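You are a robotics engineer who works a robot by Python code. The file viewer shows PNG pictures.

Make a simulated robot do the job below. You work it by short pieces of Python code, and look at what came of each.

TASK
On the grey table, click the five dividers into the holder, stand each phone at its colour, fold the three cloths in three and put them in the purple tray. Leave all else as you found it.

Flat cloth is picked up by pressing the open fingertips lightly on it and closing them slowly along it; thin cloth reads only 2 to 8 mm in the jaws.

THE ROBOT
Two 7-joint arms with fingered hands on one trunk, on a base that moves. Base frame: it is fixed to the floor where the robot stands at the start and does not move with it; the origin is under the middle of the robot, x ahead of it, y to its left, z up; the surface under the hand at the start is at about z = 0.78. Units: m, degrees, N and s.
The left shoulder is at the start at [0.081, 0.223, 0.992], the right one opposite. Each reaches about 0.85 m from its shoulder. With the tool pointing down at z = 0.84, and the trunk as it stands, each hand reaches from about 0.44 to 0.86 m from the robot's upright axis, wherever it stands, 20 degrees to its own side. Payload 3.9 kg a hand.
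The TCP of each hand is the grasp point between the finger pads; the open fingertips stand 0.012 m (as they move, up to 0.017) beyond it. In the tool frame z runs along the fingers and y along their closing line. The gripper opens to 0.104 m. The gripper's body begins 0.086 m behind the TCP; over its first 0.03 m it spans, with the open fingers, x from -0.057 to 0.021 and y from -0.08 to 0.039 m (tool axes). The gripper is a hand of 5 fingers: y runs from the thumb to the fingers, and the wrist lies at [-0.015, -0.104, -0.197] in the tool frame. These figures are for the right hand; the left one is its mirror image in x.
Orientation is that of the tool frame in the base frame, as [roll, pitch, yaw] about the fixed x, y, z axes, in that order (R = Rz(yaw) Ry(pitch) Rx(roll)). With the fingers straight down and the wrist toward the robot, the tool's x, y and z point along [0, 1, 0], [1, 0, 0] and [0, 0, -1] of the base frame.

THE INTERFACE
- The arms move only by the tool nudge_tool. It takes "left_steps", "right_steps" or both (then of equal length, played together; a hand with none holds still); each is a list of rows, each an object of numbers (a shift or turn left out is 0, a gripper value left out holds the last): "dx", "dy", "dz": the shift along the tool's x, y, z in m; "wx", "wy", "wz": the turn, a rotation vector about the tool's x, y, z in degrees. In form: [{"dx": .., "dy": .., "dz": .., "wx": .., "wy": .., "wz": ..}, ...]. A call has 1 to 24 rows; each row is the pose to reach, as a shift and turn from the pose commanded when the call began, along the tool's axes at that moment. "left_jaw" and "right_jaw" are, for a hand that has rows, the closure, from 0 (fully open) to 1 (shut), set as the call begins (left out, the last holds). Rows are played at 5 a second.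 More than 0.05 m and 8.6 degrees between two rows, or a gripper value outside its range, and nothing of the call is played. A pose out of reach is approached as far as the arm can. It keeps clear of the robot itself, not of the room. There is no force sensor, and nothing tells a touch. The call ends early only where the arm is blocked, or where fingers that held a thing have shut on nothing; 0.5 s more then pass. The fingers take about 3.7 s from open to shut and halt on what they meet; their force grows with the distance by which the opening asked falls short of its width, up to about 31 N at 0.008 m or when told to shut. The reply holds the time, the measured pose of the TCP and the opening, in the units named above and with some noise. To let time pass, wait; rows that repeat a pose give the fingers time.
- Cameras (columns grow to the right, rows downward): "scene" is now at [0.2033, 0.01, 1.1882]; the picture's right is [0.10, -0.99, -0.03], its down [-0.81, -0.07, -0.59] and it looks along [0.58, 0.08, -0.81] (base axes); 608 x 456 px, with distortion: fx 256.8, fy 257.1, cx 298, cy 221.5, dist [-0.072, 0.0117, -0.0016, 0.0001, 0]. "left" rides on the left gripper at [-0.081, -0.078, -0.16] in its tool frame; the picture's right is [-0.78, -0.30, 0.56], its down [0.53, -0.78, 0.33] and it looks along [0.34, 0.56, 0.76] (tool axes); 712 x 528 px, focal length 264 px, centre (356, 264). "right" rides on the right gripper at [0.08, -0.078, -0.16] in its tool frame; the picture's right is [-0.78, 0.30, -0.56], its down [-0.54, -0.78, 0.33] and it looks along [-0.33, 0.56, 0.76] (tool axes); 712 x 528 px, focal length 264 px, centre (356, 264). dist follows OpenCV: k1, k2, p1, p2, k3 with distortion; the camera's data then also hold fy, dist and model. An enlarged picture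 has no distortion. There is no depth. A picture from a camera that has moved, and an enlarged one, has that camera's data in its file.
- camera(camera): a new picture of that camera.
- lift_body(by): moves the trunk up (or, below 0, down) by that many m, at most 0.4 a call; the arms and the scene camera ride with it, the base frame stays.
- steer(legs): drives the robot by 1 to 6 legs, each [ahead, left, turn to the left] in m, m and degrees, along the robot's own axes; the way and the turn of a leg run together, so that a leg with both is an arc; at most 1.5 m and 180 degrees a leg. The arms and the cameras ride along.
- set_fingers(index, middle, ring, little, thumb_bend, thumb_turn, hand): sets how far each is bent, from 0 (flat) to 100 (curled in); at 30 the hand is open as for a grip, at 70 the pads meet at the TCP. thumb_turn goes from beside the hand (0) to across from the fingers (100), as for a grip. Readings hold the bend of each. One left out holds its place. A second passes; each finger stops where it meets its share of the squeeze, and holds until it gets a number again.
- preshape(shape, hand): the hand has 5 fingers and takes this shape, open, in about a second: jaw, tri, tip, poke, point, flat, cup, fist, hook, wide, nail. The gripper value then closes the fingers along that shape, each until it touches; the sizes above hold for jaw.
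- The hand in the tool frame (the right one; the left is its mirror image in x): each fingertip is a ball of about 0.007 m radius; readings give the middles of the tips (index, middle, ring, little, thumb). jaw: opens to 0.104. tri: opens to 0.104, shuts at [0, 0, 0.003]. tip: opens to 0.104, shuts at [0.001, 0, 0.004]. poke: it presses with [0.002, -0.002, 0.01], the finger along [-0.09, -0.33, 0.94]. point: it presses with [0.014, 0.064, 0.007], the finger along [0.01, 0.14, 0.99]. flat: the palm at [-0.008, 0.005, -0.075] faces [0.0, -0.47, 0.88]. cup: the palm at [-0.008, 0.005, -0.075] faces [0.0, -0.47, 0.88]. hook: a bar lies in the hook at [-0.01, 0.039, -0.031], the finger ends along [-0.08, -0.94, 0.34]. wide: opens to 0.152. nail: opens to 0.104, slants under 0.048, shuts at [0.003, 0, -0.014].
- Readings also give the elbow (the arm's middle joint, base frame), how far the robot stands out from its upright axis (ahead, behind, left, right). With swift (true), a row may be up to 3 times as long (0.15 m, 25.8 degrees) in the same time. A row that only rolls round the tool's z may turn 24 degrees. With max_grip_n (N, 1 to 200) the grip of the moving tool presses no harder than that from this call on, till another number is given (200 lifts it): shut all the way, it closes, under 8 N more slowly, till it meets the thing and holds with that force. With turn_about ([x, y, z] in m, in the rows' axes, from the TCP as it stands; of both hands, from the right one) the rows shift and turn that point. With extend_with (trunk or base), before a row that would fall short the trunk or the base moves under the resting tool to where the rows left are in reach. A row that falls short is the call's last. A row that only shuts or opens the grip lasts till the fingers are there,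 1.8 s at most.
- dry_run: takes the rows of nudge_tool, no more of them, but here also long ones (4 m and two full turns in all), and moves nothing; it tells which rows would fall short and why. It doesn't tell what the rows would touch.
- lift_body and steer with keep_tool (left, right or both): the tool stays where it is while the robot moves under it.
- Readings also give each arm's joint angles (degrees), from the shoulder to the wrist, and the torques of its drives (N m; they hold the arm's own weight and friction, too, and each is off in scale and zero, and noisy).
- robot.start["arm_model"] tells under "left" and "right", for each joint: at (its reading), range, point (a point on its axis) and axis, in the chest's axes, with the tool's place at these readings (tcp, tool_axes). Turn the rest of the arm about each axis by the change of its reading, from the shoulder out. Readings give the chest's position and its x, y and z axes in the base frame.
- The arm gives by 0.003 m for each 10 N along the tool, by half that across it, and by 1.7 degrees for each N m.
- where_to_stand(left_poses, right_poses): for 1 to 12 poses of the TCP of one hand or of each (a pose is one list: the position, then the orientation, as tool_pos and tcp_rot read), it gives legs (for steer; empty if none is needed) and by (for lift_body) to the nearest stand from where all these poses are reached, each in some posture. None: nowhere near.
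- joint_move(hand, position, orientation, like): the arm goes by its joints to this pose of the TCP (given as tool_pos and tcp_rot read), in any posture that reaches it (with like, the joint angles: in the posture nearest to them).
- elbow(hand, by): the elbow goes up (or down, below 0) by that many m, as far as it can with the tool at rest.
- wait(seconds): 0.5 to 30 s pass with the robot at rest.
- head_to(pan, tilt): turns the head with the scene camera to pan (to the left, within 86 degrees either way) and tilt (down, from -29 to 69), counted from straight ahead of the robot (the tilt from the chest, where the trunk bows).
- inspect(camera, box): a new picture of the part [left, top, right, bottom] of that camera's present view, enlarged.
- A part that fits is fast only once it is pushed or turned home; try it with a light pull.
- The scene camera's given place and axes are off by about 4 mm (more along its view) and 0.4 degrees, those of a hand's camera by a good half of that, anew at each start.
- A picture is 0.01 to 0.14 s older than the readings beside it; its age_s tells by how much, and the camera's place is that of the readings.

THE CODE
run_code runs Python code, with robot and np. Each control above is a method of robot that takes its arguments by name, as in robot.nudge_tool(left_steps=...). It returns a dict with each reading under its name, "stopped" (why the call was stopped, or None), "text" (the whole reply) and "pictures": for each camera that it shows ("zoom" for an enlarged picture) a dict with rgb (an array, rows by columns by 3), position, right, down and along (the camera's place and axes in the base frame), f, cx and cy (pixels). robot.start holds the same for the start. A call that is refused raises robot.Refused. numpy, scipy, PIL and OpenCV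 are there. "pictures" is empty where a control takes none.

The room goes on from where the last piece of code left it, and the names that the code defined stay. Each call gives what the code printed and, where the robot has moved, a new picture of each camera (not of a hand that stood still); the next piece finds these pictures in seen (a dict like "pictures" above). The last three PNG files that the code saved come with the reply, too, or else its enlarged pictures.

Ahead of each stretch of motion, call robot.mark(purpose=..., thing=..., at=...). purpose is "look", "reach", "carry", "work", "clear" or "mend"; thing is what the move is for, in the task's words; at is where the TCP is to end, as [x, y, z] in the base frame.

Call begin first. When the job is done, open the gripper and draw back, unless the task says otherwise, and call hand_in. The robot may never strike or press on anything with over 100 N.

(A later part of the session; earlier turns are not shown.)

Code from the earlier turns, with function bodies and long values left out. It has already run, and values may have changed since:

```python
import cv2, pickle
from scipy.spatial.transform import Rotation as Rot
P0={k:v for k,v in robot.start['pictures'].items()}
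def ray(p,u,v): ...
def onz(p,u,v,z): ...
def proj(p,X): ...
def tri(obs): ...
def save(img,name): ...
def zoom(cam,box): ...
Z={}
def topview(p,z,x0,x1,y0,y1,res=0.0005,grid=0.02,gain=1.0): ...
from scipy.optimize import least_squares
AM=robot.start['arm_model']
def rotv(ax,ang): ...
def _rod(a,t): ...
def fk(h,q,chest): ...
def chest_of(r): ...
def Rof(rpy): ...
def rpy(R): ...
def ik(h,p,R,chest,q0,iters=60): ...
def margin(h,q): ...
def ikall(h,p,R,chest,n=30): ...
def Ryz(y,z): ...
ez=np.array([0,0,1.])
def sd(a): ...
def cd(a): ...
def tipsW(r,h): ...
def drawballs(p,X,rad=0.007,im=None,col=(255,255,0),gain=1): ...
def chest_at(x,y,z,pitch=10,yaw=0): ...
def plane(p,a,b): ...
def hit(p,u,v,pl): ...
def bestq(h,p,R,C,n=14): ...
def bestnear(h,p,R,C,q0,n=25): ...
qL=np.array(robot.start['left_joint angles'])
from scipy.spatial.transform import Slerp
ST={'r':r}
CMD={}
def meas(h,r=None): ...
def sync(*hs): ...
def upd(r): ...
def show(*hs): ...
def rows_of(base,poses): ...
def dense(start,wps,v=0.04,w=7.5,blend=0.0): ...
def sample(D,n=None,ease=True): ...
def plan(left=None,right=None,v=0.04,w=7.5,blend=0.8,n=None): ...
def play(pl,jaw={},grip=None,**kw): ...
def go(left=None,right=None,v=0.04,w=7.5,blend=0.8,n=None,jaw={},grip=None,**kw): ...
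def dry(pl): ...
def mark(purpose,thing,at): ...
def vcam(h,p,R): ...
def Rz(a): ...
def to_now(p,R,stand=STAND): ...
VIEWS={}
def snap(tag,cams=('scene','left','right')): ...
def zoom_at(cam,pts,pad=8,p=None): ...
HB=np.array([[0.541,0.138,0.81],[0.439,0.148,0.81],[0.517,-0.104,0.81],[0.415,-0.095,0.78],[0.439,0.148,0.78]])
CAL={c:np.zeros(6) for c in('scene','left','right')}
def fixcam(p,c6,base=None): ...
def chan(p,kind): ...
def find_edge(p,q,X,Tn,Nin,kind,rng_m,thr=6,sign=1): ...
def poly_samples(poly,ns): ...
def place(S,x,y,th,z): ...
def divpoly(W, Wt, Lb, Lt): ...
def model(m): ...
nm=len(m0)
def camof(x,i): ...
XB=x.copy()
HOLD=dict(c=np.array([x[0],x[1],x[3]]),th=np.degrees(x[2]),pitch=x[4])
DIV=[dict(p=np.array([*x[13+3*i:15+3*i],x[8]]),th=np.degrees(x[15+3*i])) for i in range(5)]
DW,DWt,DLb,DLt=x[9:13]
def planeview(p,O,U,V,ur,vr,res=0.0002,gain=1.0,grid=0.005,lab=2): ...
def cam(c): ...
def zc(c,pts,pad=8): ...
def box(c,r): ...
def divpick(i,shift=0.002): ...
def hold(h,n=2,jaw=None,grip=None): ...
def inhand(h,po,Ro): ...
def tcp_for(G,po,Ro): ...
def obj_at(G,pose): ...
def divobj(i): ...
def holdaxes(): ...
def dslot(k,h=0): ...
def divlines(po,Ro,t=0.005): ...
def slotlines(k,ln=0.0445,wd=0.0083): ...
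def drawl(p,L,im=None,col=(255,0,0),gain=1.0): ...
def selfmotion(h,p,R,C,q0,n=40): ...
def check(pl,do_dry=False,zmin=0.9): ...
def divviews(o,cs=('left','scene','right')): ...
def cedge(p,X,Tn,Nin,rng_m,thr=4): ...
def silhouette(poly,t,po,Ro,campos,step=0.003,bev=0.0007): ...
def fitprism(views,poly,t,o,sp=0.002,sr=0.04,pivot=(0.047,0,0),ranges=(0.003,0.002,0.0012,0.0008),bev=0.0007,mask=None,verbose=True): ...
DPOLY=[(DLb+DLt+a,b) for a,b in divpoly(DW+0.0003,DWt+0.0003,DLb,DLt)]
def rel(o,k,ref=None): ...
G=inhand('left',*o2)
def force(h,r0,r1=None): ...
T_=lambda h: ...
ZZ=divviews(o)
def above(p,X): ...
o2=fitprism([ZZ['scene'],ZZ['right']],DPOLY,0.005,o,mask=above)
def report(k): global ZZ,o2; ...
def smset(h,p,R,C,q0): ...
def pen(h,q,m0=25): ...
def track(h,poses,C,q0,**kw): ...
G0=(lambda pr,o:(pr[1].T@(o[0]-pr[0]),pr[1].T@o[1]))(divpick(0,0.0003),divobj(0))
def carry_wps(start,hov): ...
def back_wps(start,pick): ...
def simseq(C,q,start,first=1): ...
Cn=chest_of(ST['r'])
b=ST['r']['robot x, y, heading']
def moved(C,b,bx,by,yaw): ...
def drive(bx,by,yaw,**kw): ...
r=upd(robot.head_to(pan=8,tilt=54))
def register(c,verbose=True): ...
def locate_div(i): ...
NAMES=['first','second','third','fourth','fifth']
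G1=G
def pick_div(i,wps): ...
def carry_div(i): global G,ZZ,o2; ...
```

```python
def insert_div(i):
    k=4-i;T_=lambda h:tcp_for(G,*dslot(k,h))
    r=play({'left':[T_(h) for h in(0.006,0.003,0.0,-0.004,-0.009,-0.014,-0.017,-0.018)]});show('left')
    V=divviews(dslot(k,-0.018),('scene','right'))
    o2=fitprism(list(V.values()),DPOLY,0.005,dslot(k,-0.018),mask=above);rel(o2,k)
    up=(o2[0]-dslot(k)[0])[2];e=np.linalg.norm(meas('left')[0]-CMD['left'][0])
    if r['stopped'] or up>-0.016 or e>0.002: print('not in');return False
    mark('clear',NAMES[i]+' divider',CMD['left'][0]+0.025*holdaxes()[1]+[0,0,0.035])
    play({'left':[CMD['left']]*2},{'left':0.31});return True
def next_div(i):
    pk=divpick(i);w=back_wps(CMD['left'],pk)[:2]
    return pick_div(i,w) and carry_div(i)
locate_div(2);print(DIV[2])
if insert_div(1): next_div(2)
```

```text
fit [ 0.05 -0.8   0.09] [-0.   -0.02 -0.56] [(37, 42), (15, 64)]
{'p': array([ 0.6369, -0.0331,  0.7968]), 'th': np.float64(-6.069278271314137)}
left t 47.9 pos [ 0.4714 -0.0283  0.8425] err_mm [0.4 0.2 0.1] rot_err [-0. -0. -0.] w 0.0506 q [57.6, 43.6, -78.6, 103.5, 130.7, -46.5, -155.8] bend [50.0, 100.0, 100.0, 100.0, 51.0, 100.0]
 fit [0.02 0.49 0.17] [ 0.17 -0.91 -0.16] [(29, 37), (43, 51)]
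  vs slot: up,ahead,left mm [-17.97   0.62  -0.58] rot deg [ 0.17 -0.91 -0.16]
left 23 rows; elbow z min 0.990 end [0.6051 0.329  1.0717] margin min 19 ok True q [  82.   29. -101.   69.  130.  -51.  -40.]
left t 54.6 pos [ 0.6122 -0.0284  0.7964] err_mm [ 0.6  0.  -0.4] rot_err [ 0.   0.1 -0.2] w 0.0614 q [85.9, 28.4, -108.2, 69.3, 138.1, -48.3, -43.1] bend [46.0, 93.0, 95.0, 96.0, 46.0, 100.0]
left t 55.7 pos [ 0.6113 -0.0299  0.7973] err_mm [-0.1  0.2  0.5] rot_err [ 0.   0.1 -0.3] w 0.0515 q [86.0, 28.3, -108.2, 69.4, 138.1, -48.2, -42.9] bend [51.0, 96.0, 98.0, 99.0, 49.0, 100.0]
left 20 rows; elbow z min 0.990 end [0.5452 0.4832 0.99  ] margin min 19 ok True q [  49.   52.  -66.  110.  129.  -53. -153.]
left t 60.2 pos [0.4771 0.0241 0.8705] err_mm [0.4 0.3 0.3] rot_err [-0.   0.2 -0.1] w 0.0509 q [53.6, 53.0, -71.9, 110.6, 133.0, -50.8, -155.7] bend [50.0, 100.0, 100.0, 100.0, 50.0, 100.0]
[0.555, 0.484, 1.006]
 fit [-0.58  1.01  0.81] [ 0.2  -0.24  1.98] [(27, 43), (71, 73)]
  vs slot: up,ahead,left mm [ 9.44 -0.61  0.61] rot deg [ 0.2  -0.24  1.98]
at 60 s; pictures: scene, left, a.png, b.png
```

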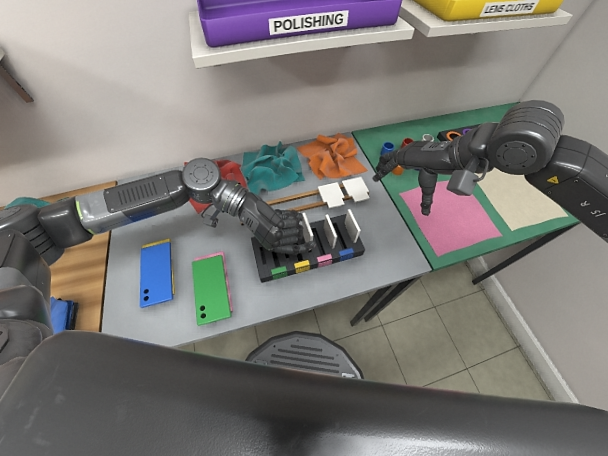

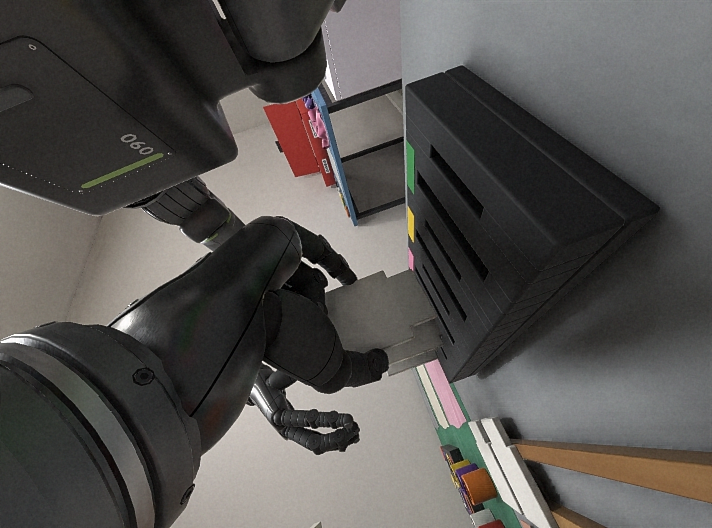

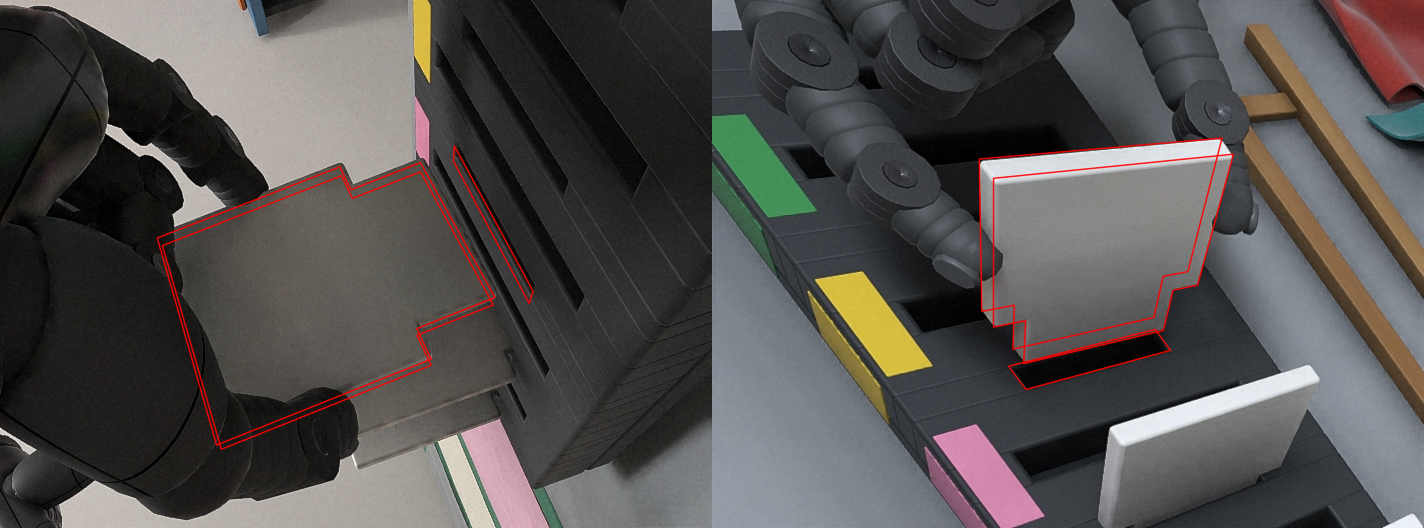

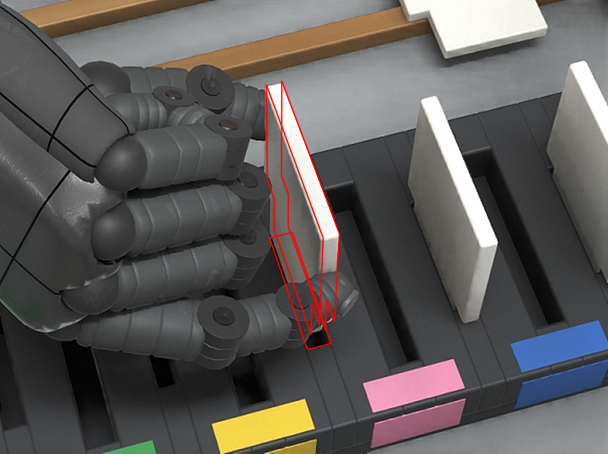

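```python
def boxdist(X,c,Q,half):
    d=np.abs((X-c)@Q)-half;return np.linalg.norm(np.clip(d,0,None),axis=1)+np.minimum(d.max(1),0)
def standing(ks): return [(dslot(k,0.028)[0],Rz(HOLD['th']),np.array([0.029,0.005,0.029])) for k in ks]
def holderbox(): return [(HOLD['c']-[0,0,0.0165],Rz(HOLD['th']),np.array([0.0515,0.122,0.0165]))]
def handpts(w=0.038): # left hand, tip shape: centres and radii
    return np.array([[0,w,0.004,0.008],[0,-w,0.003,0.009],[0,w+0.004,-0.012,0.009],[-0.003,w+0.008,-0.035,0.011],[-0.008,0.03,-0.075,0.014],[0,-w-0.012,-0.016,0.011],[0,-w-0.012,-0.045,0.014],
      [0.01,0.028,-0.03,0.01],[0.01,0.005,-0.03,0.01],[0.027,0.026,-0.034,0.01],[0.027,0.003,-0.036,0.01],[0.046,0.02,-0.045,0.01],[0.045,0.025,-0.08,0.014],[-0.081,-0.078,-0.165,0.03]])
def clearance(poses,obst,G=None,pts=None,objpts=None):
    out=[]
    H=handpts() if pts is None else pts
    for (a,Ra),(b,Rb) in zip(poses,poses[1:]):
        m=1
        for u in(0.5,1):
            p=a+(b-a)*u;R=Slerp([0,1],Rot.from_matrix([Ra,Rb]))(u).as_matrix()
            X=p+H[:,:3]@R.T;rad=H[:,3]
            if G is not None:
                po,Ro=obj_at(G,(p,R));P=np.array([[x,y,0] for x,y in DPOLY]+[[0,0,0]]) if objpts is None else objpts;X=np.r_[X,po+P@Ro.T];rad=np.r_[rad,np.full(len(P),0.0025)]
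            m=min([m]+[(boxdist(X,*o)-rad).min() for o in obst])
        out.append(m)
    return np.round(np.array(out)*1e3).astype(int)
def back_wps(start,pick):
    p,R=start;hx,hy=holdaxes();mid=0.5*(p+pick[0])+0.015*hx;mid[2]=0.895
    Rm=Slerp([0,1],Rot.from_matrix([R,pick[1]]))(0.5).as_matrix()
    return [(p+0.015*hy+[0,0,0.05],R),(mid,Rm),(pick[0]+[0,0,0.04],pick[1]),(pick[0]+[0,0,0.012],pick[1])]
def carry_wps(start,hov):
    p,R=start;hx,hy=holdaxes();mid=(0.4*p+0.6*hov[0])+0.035*hx;mid[2]=0.895
    Rm=Slerp([0,1],Rot.from_matrix([R,hov[1]]))(0.6).as_matrix()
    return [(p+[0,0,0.035],R),(mid,Rm),(hov[0]+[0,0,0.02],hov[1]),hov]
for i in(3,4):
    st_=tcp_for(G,*dslot(5-i,-0.018));pk=divpick(i);hv=tcp_for(G1,*dslot(4-i,0.010))
    print(clearance(sample(dense(st_,back_wps(st_,pk),0.03,7.5,0.8)),standing(range(5-i,5))))
    print(clearance(sample(dense(pk,carry_wps(pk,hv),0.025,7.5,0.8)),standing(range(5-i,5))+holderbox(),G1))
```

```text
[-2  9 16 19 24 26 25 26 29 36 40 42 47 55 64 75 86 96 98 99]
[34 35 33 32 32 32 29 27 28 23 16  6  3  5 15 25 26 17  7]
[ -2   9  16  23  22  23  28  26  29  37  37  42  51  64  80  89  93  98 101 103]
[46 40 36 33 32 33 33 26 24 25 16 11 10 -5 -3 10 26 17  7]
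at 60 s; pictures: none, as the robot has not moved
```

```python
def carry_wps(start,hov):
    p,R=start;hx,hy=holdaxes();mid=(0.4*p+0.6*hov[0])+0.04*hx;mid[2]=0.92
    Rm=Slerp([0,1],Rot.from_matrix([R,hov[1]]))(0.6).as_matrix()
    return [(p+[0,0,0.035],R),(mid,Rm),(hov[0]+[0,0,0.03],hov[1]),hov]
okc=True
for i in(3,4):
    pk=divpick(i);hv=tcp_for(G1,*dslot(4-i,0.010))
    c=clearance(sample(dense(pk,carry_wps(pk,hv),0.025,7.5,0.8)),standing(range(5-i,5))+holderbox(),G1);print(c);okc&=c[:-1].min()>12
locate_div(3);print(DIV[3])
if okc and insert_div(2): next_div(3)
```

```text
[34 36 37 38 40 35 32 31 32 28 23 11  7 14 23 30 33 19  8]
[46 41 39 39 40 36 36 29 28 29 23 17  8 -5  3 19 33 19  7]
 fit [ 0.27 -1.33 -0.27] [ 0.   -0.04 -0.55] [(20, 70), (61, 81)]
{'p': array([ 0.6301, -0.1052,  0.7968]), 'th': np.float64(-6.089088631325788)}
at 60 s; pictures: 156_zoom.png, 158_zoom.png
```

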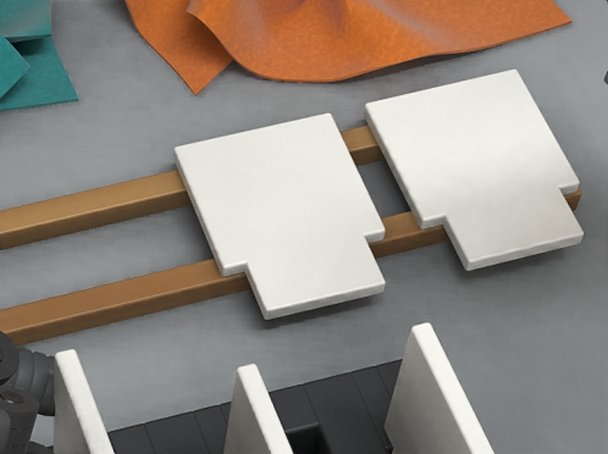

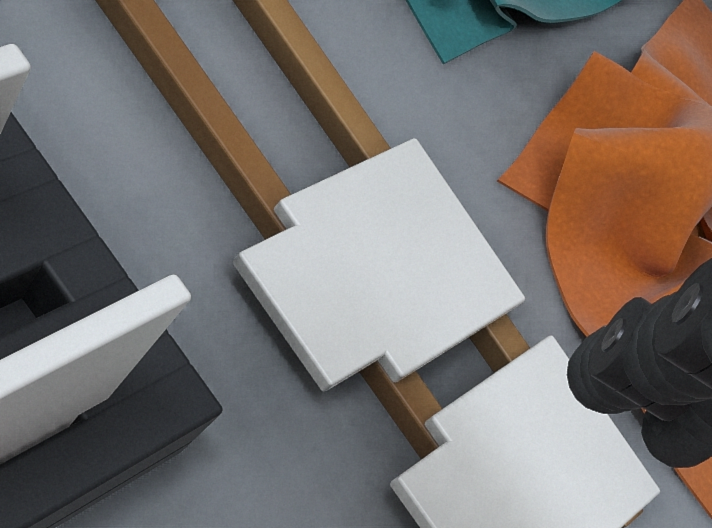

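```python
def carry_wps(start,hov):
    p,R=start;hx,hy=holdaxes();mid=hov[0]+0.08*hx-0.015*hy;mid[2]=0.895
    Rm=Slerp([0,1],Rot.from_matrix([R,hov[1]]))(0.75).as_matrix()
    return [(p+[0,0,0.035],R),(mid,Rm),(hov[0]+[0,0,0.018],hov[1]),hov]
okc=True
for i in(3,4):
    pk=divpick(i);hv=tcp_for(G1,*dslot(4-i,0.010))
    c=clearance(sample(dense(pk,carry_wps(pk,hv),0.028,7.5,0.8)),standing(range(5-i,5))+holderbox(),G1);print(c);okc&=c[:-2].min()>12
if okc and insert_div(2): next_div(3)
```

```text
[35 35 32 30 28 28 28 28 25 21 20 22 24 28 28 26 25 17  7]
[45 37 33 30 28 28 28 28 24 23 19 18 19 26 28 26 25 17  7]
left t 62.1 pos [0.4757 0.0232 0.8429] err_mm [0.2 0.1 0.2] rot_err [-0.1  0.2 -0.1] w 0.0509 q [51.1, 51.7, -72.6, 108.7, 130.2, -49.9, -158.5] bend [50.0, 100.0, 100.0, 100.0, 50.0, 100.0]
 fit [0.27 0.12 0.11] [ 0.17  0.71 -0.79] [(40, 47), (45, 46)]
  vs slot: up,ahead,left mm [-17.73   0.77   0.69] rot deg [ 0.17  0.71 -0.79]
left 24 rows; elbow z min 0.993 end [0.5871 0.2589 1.0514] margin min 16 ok True q [ 78.  16. -93.  54. 125. -56. -38.]
left t 69.2 pos [ 0.6047 -0.1012  0.7972] err_mm [-0.1 -0.7  0.4] rot_err [-0.2  0.1 -0.1] w 0.0626 q [82.3, 16.4, -101.8, 55.6, 134.0, -52.0, -40.2] bend [46.0, 93.0, 95.0, 96.0, 46.0, 100.0]
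left t 70.3 pos [ 0.605  -0.1021  0.7965] err_mm [ 0.3  0.1 -0.3] rot_err [-0.2  0.1 -0.1] w 0.0517 q [82.2, 16.1, -101.7, 55.2, 134.0, -52.1, -40.3] bend [50.0, 96.0, 98.0, 99.0, 50.0, 100.0]
left 20 rows; elbow z min 0.997 end [0.5208 0.5274 0.9967] margin min 15 ok True q [  40.   59.  -57.  114.  131.  -58. -157.]
left t 75.4 pos [0.4817 0.0752 0.8699] err_mm [-0.2 -0.2 -0.3] rot_err [0.1 0.2 0.1] w 0.0506 q [46.3, 60.9, -65.2, 114.0, 134.8, -55.0, -159.7] bend [50.0, 100.0, 100.0, 100.0, 50.0, 100.0]
[0.532, 0.528, 1.014]
 fit [-0.4  -0.23  0.41] [ 0.41 -0.34  0.93] [(34, 47), (71, 74)]
  vs slot: up,ahead,left mm [ 9.61 -1.    0.13] rot deg [ 0.41 -0.34  0.93]
at 75 s; pictures: scene, left, a.png, b.png
```

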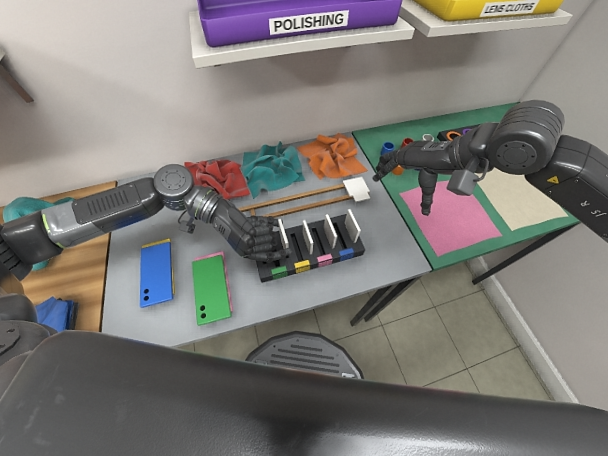

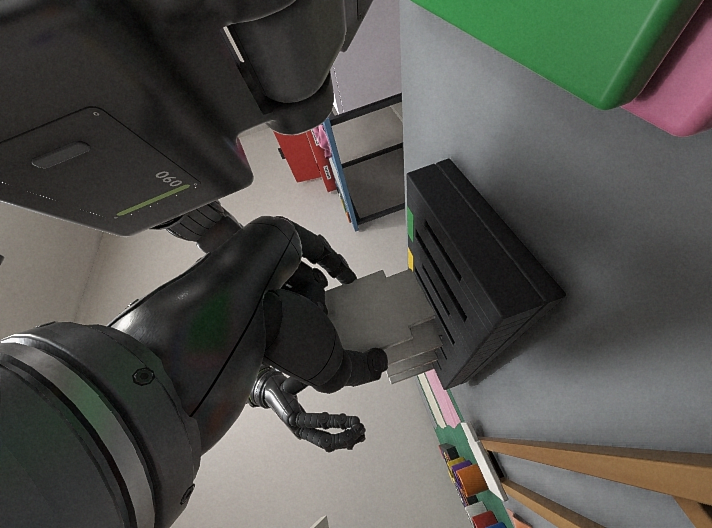

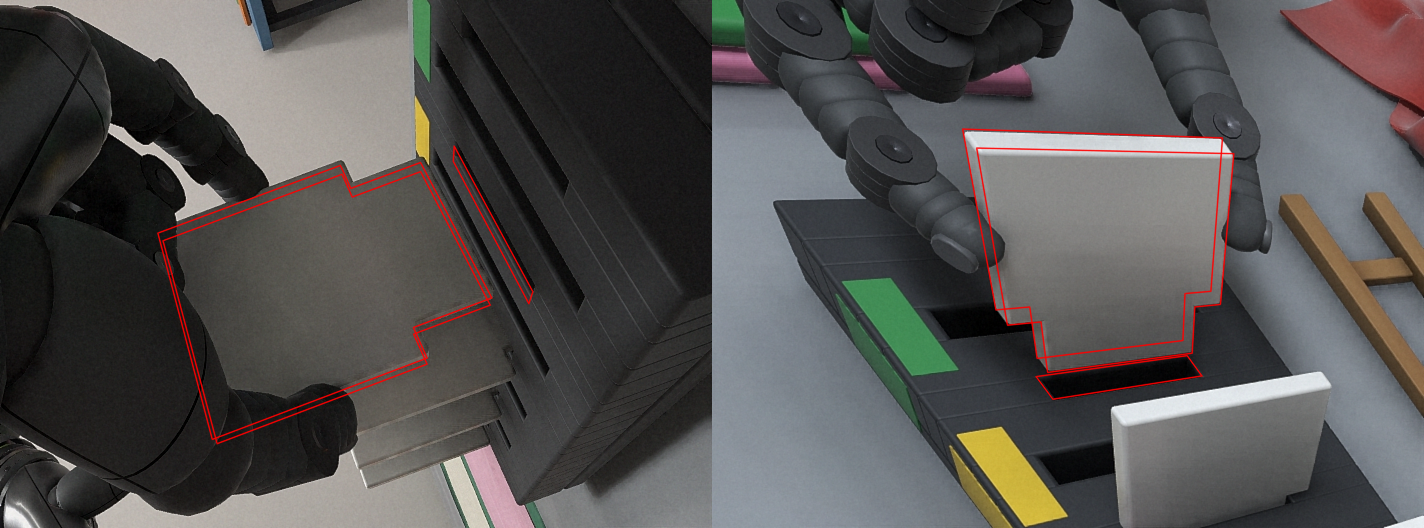

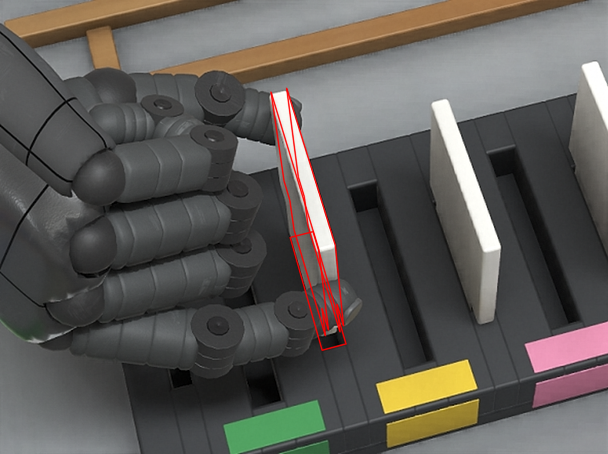

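```python
PB=np.array([[0.39,0.2,0.78],[0.39,0.41,0.78],[0.63,0.2,0.81],[0.63,0.41,0.81]])
Z['ph_s']=zc('scene',PB,0);save(Z['ph_s']['rgb'],'a.png')
Z['ph_l']=fixcam(zoom('left',[440,0,712,200]),CAL['left']);save(Z['ph_l']['rgb'],'b.png')
Z['ph_r']=fixcam(zoom('right',[0,0,130,90]),CAL['right']);save(Z['ph_r']['rgb'],'c.png')
Lph=fixcam(Z['l_ph'],CAL['left']);Sph=fixcam(Z['s_ph'],CAL['scene'])
print('green lens',tri([(Lph,404,391),(Sph,291,330)]),tri([(Lph,419,436),(Sph,277,355)]))
print('blue lens',tri([(Lph,151,329),(Sph,152,225)]))
```

```text
green lens (array([0.4256, 0.2687, 0.8146]), [0.0012, 0.0012]) (array([0.4108, 0.2687, 0.8169]), [0.0018, 0.0018])
blue lens (array([0.4906, 0.3816, 0.7994]), [0.0065, 0.0065])
at 75 s; pictures: a.png, b.png, c.png
```

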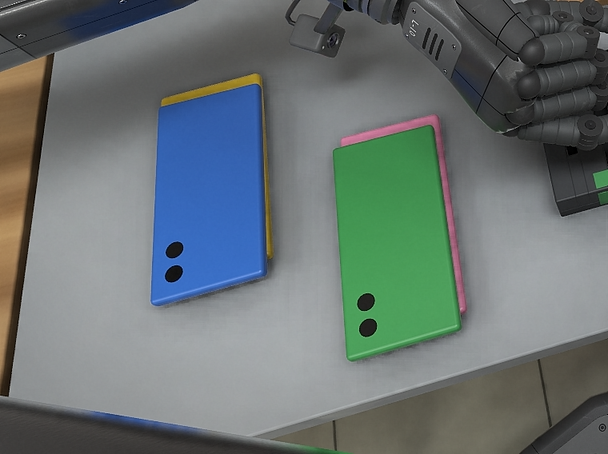

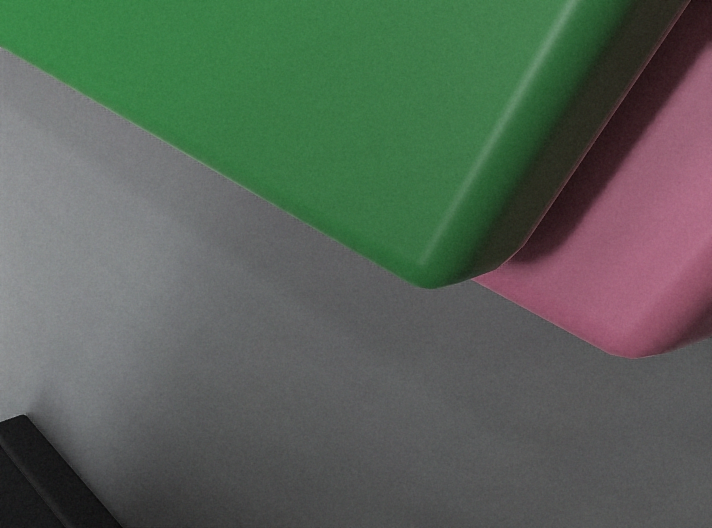

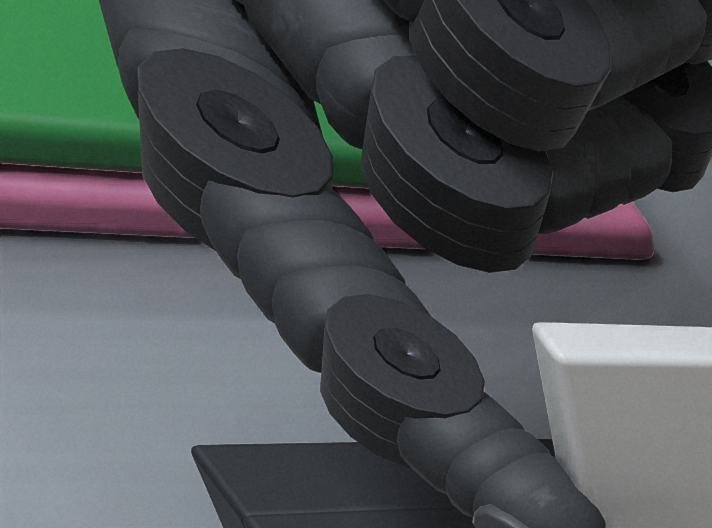

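```python
S_=Z['ph_s']
print('green lens',tri([(Lph,404,391),(Sph,291,330),(S_,365.5,301.5)]),tri([(Lph,419,436),(Sph,277,355),(S_,368,327.5)]))
VL=fixcam(VIEWS['pre','left'],CAL['left']);VR=fixcam(VIEWS['pre','right'],CAL['right'])
print('green lens',tri([(VL,480,423),(Sph,291,330),(S_,365.5,301.5)]),tri([(VL,501,424),(Sph,277,355),(S_,368,327.5)]))
print('blue lens',tri([(Sph,167,205),(S_,174.5,250)]),tri([(Sph,152,225),(S_,173.5,273.5)]))
save(cv2.resize(VR['rgb'][0:130,160:340],None,fx=5,fy=5,interpolation=cv2.INTER_CUBIC),'a.png')
for k in('position','along'): print(Lph[k],Z['l_ph'][k],P0['left'][k])
print(Lph['f'],Lph['cx'],Lph['cy'])
```

```text
green lens (array([0.425 , 0.2711, 0.8108]), [0.0001, 0.0034, 0.0035]) (array([0.4097, 0.2719, 0.8122]), [0.0004, 0.0046, 0.0046])
green lens (array([0.4269, 0.2742, 0.8061]), [0.0018, 0.0041, 0.0033]) (array([0.4119, 0.2754, 0.8064]), [0.0021, 0.0053, 0.0044])
blue lens (array([0.5193, 0.3946, 0.7761]), [0.003, 0.003]) (array([0.5032, 0.3953, 0.7775]), [0.004, 0.004])
[0.4242 0.151  1.1438] [0.4249 0.1529 1.1426] [0.4249 0.1529 1.1426]
[ 0.5551  0.3294 -0.7637] [ 0.5554  0.3329 -0.7621] [ 0.5554  0.3329 -0.7621]
734.5 178.1 -44.5
at 75 s; pictures: a.png
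```

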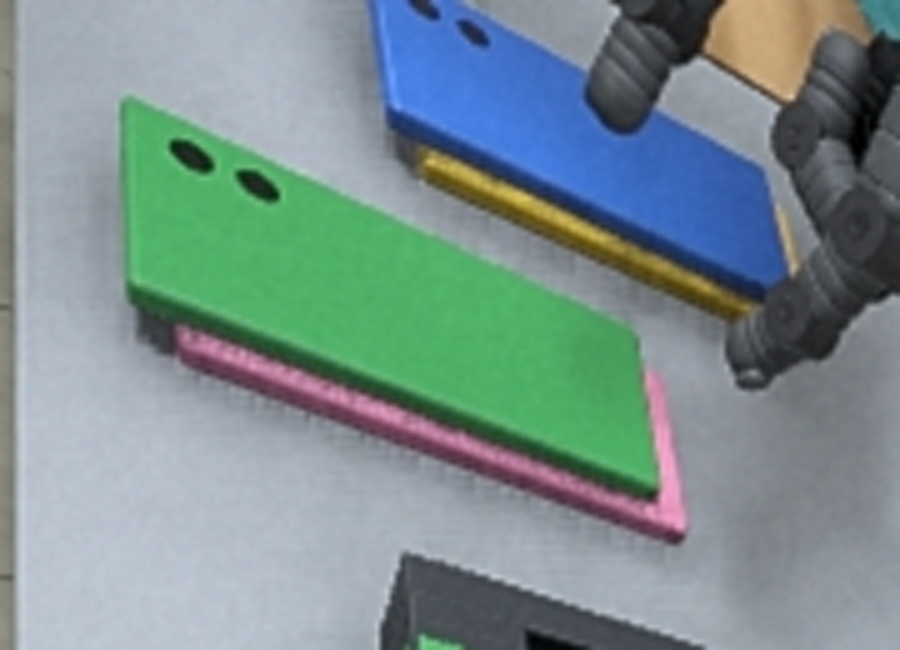

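```python
print('green lens',tri([(Lph,404,391),(VL,480,423),(S_,365.5,301.5)]),tri([(Lph,419,436),(VL,501,424),(S_,368,327.5)]))
print('green corners',[onz(S_,u,v,0.798) for u,v in((333,149),(433,124),(461,324),(347,356))])
print('blue corners',[onz(S_,u,v,0.798) for u,v in((159,108),(260,83),(267,272),(151,300))])
print('pink corners',[onz(S_,u,v,0.788) for u,v in((341,139),(438,114),(466,308))])
print('yellow corners',[onz(S_,u,v,0.788) for u,v in((161,99),(261,72),(272,255))])
```

```text
green lens (array([0.4253, 0.2755, 0.7997]), [0.0004, 0.0004, 0.0004]) (array([0.4095, 0.2772, 0.7989]), [0.0003, 0.0002, 0.0003])
green corners [array([0.5383, 0.2781, 0.798 ]), array([0.5311, 0.2092, 0.798 ]), array([0.3906, 0.2233, 0.798 ]), array([0.3981, 0.2923, 0.798 ])]
blue corners [array([0.6169, 0.3891, 0.798 ]), array([0.6106, 0.3192, 0.798 ]), array([0.4683, 0.3314, 0.798 ]), array([0.4777, 0.4017, 0.798 ])]
pink corners [array([0.5496, 0.2742, 0.788 ]), array([0.5431, 0.2054, 0.788 ]), array([0.4019, 0.2196, 0.788 ])]
yellow corners [array([0.6312, 0.392 , 0.788 ]), array([0.6269, 0.3208, 0.788 ]), array([0.4829, 0.3306, 0.788 ])]
at 75 s; pictures: none, as the robot has not moved
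```

```python
locate_div(4);print(DIV[4])
pk=divpick(4)
pl=plan(left=[tcp_for(G,*dslot(1,-0.018))]+back_wps(tcp_for(G,*dslot(1,-0.018)),pk)+[pk],v=0.03)
if check(pl,True) and insert_div(3): next_div(4)
```

```text
fit [-0.09 -2.47 -0.24] [ 0.   -0.03 -0.76] [(36, 80), (64, 75)]
{'p': array([ 0.6228, -0.1778,  0.7968]), 'th': np.float64(-6.238394296712325)}
left 22 rows; elbow z min 0.995 end [0.5388 0.1645 1.0471] margin min 12 ok True q [ 78.  -3. -90.  27. 126. -63. -44.]
dry 22 rows: every row is in reach
left fingertips at the last pose, as now bent (base frame): [[0.592, -0.206, 0.794], [0.63, -0.175, 0.848], [0.647, -0.175, 0.848], [0.66, -0.174, 0.848], [0.6, -0.139, 0.795]]
left t 77.4 pos [0.4822 0.0747 0.8428] err_mm [ 0.2 -0.3  0.2] rot_err [-0.1  0.  -0.1] w 0.0506 q [43.9, 59.1, -65.8, 111.1, 132.9, -55.3, -162.9] bend [50.0, 100.0, 100.0, 100.0, 50.0, 100.0]
 fit [ 0.51  0.43 -0.06] [-0.07 -1.44  0.1 ] [(30, 38), (47, 50)]
  vs slot: up,ahead,left mm [-17.47   0.35  -1.23] rot deg [-0.07 -1.44  0.1 ]
left 24 rows; elbow z min 1.002 end [0.5392 0.1638 1.0494] margin min 11 ok True q [ 78.  -3. -92.  27. 129. -62. -45.]
left t 84.9 pos [ 0.5979 -0.1735  0.7975] err_mm [ 0.4 -0.4  0.7] rot_err [ 0.1 -0.2 -0.2] w 0.0626 q [78.3, -0.7, -91.3, 30.6, 126.5, -61.0, -42.9] bend [46.0, 93.0, 95.0, 96.0, 46.0, 100.0]
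left t 86.0 pos [ 0.5976 -0.1746  0.797 ] err_mm [0.3 0.1 0.2] rot_err [ 0.1 -0.2 -0.2] w 0.0522 q [78.2, -1.1, -91.3, 30.0, 126.5, -61.1, -43.1] bend [50.0, 95.0, 97.0, 98.0, 50.0, 100.0]
left 20 rows; elbow z min 1.008 end [0.4929 0.566  1.0084] margin min 10 ok True q [  27.   66.  -45.  115.  134.  -64. -162.]
left t 91.2 pos [0.4875 0.1265 0.8697] err_mm [ 0.4 -0.6 -0.5] rot_err [ 0.1  0.1 -0. ] w 0.0509 q [37.5, 68.5, -57.4, 115.5, 138.2, -60.0, -165.6] bend [50.0, 100.0, 100.0, 100.0, 51.0, 100.0]
[0.508, 0.567, 1.031]
 fit [-1.31  0.82  0.26] [-0.4  -0.35  1.01] [(53, 64), (62, 66)]
  vs slot: up,ahead,left mm [ 8.7  -0.01 -0.02] rot deg [-0.4  -0.35  1.01]
at 91 s; pictures: scene, left, a.png, b.png
```

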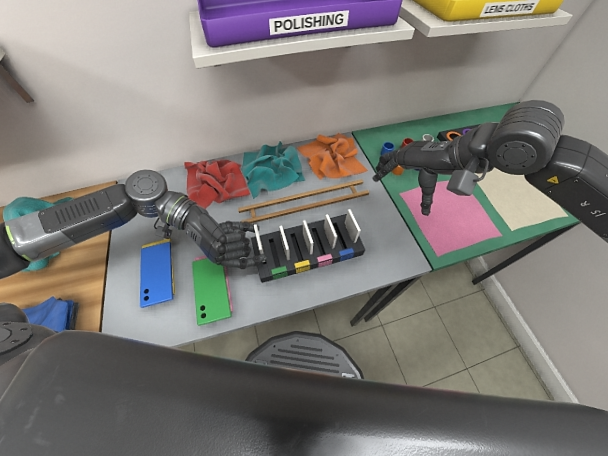

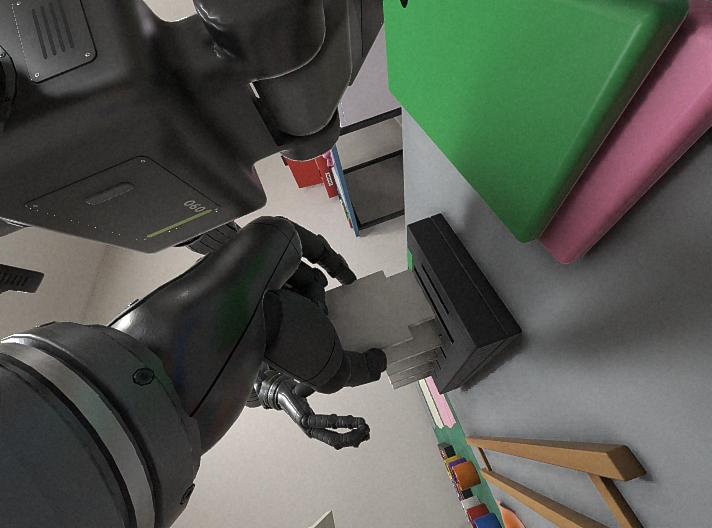

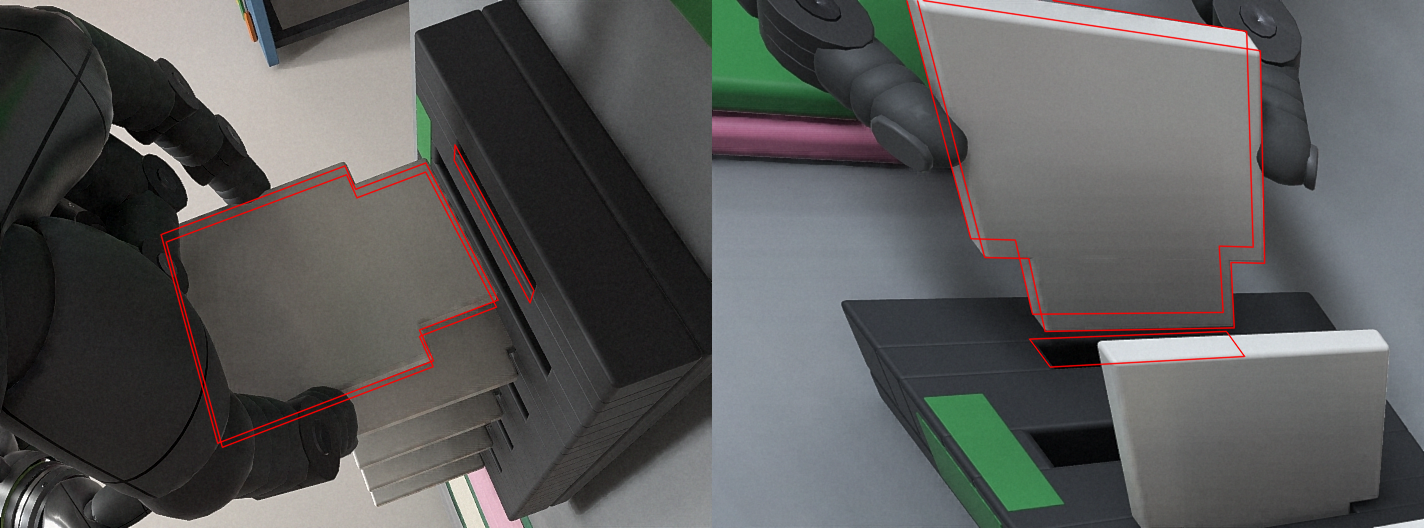

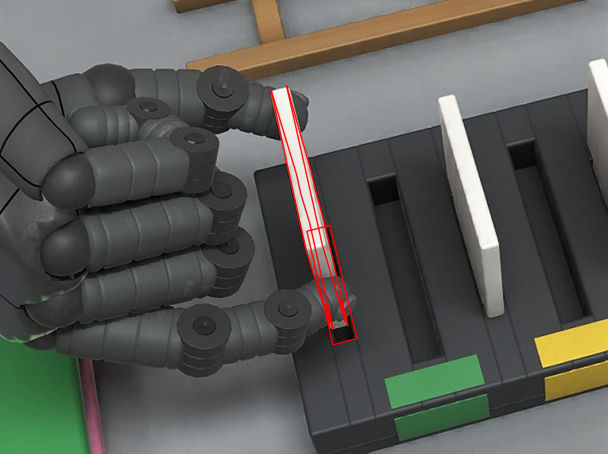

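```python
if insert_div(4):
    p,R=CMD['left'];go(left=[(p+0.02*holdaxes()[1]+[0,0,0.075],R)],v=0.025);show('left')
B_=61
def Rphone(th,B=B_):
    Q=Rz(th);return Ryz(-Q[:,1],-cd(B)*ez+sd(B)*Q[:,0])
hx,hy=holdaxes()
Rins=Ryz(hx,-cd(B_)*hy-sd(B_)*ez);RH=Ryz(hx,-ez)
Cn=chest_of(ST['r']);b=ST['r']['robot x, y, heading']
for st_ in((-0.03,0.07,0),(-0.05,0.1,-5),(0.0,0.05,5),(-0.08,0.1,-10),(-0.06,0.15,-10)):
    C=moved(Cn,b,*st_);print(st_)
    for nm_,h,p,R,q0 in(('green','left',[0.404,0.257,0.795],Rphone(-6),[40,30,-40,100,60,-60,0]),('yellow','left',[0.493,0.366,0.787],Rphone(-5),[40,30,-40,100,60,-60,0]),
        ('insB','left',[0.47,-0.058,0.915],Rins,qL),('insG','left',[0.486,0.096,0.915],Rins,qL),('press4','right',[0.468,-0.084,0.855],RH,[70,40,-60,110,-100,80,-130]),('press0','right',[0.488,0.122,0.855],RH,[70,40,-60,110,-100,80,-130])):
        q=bestnear(h,p,R,C,q0);print('   ',nm_,None if q is None else (round(margin(h,q)),np.round(q).astype(int).tolist(),np.round(fk(h,q,C)[2][3],2).tolist()))
```

```text
left t 93.1 pos [0.4864 0.1264 0.8438] err_mm [ 0.3 -0.5  0.3] rot_err [-0.2  0.   0.1] w 0.0509 q [32.0, 66.4, -54.4, 113.7, 134.5, -59.5, -167.2] bend [50.0, 100.0, 100.0, 100.0, 51.0, 100.0]
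 fit [ 0.8  -0.2   0.18] [ 0.03 -0.38 -0.19] [(36, 48), (43, 47)]
  vs slot: up,ahead,left mm [-17.19  -0.04  -0.14] rot deg [ 0.03 -0.38 -0.19]
left t 96.2 pos [0.488  0.1464 0.9186] err_mm [-0.1 -0.4  0.1] rot_err [-0.1 -0.   0.1] w 0.073 q [34.6, 74.6, -47.8, 121.3, 140.9, -61.9, -161.3] bend [42.0, 93.0, 95.0, 96.0, 42.0, 100.0]
(-0.03, 0.07, 0)
    green (25, [15, 63, -47, 119, 50, -10, -71], [0.04, 0.58, 0.98])
    yellow (40, [8, 36, -1, 94, 90, -52, -132], [0.04, 0.49, 0.88])
    insB (37, [86, 14, -91, 96, 46, -57, 97], [0.31, 0.36, 1.09])
    insG (38, [87, 39, -91, 106, 55, -48, 84], [0.26, 0.49, 1.1])
    press4 (31, [101, 40, -116, 113, -133, 66, -86], [0.26, -0.35, 1.16])
    press0 (31, [88, 8, -98, 89, -133, 81, -86], [0.32, -0.18, 1.1])
(-0.05, 0.1, -5)
    green (24, [9, 60, -38, 120, 36, -14, -59], [0.05, 0.59, 0.97])
    yellow (45, [5, 41, -4, 96, 91, -42, -127], [0.04, 0.53, 0.89])
    insB (38, [85, 15, -89, 92, 46, -58, 97], [0.32, 0.36, 1.09])
    insG (39, [65, 36, -63, 105, 48, -63, 73], [0.26, 0.48, 1.02])
    press4 (33, [99, 37, -112, 105, -131, 61, -95], [0.21, -0.33, 1.15])
    press0 (29, [85, 6, -95, 84, -135, 79, -95], [0.28, -0.17, 1.09])
(0.0, 0.05, 5)
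    green (25, [31, 68, -66, 119, 37, -4, -56], [0.05, 0.58, 1.02])
    yellow (38, [10, 34, -1, 93, 90, -57, -134], [0.04, 0.46, 0.87])
    insB (36, [85, 13, -90, 101, 45, -58, 98], [0.32, 0.36, 1.09])
    insG (34, [77, 37, -80, 110, 54, -54, 77], [0.25, 0.48, 1.06])
    press4 (21, [79, 49, -90, 123, -141, 84, -91], [0.29, -0.38, 1.08])
    press0 (32, [94, 9, -106, 96, -128, 82, -74], [0.37, -0.17, 1.14])
(-0.08, 0.1, -10)
    green (26, [3, 62, -31, 118, 38, -12, -59], [0.05, 0.59, 0.97])
    yellow (43, [3, 40, 4, 94, 91, -45, -129], [0.04, 0.52, 0.89])
    insB (43, [86, 20, -90, 90, 47, -56, 96], [0.31, 0.36, 1.1])
    insG (41, [93, 44, -99, 103, 56, -43, 88], [0.26, 0.48, 1.13])
    press4 (37, [96, 28, -109, 93, -127, 58, -103], [0.18, -0.31, 1.14])
    press0 (20, [82, -3, -90, 70, -137, 75, -105], [0.23, -0.14, 1.07])
(-0.06, 0.15, -10)
    green (22, [6, 55, -37, 122, 17, -20, -43], [0.07, 0.62, 0.94])
    yellow (42, [57, 72, -92, 102, 69, 10, -71], [0.15, 0.65, 1.07])
    insB (35, [86, 12, -91, 87, 46, -58, 101], [0.33, 0.36, 1.1])
    insG (40, [87, 38, -91, 104, 50, -52, 93], [0.3, 0.5, 1.1])
    press4 (37, [97, 37, -110, 98, -127, 56, -106], [0.17, -0.3, 1.15])
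    press0 (30, [86, 7, -96, 82, -133, 73, -100], [0.24, -0.15, 1.09])
at 96 s; pictures: scene, left, 202_zoom.png, 204_zoom.png
```

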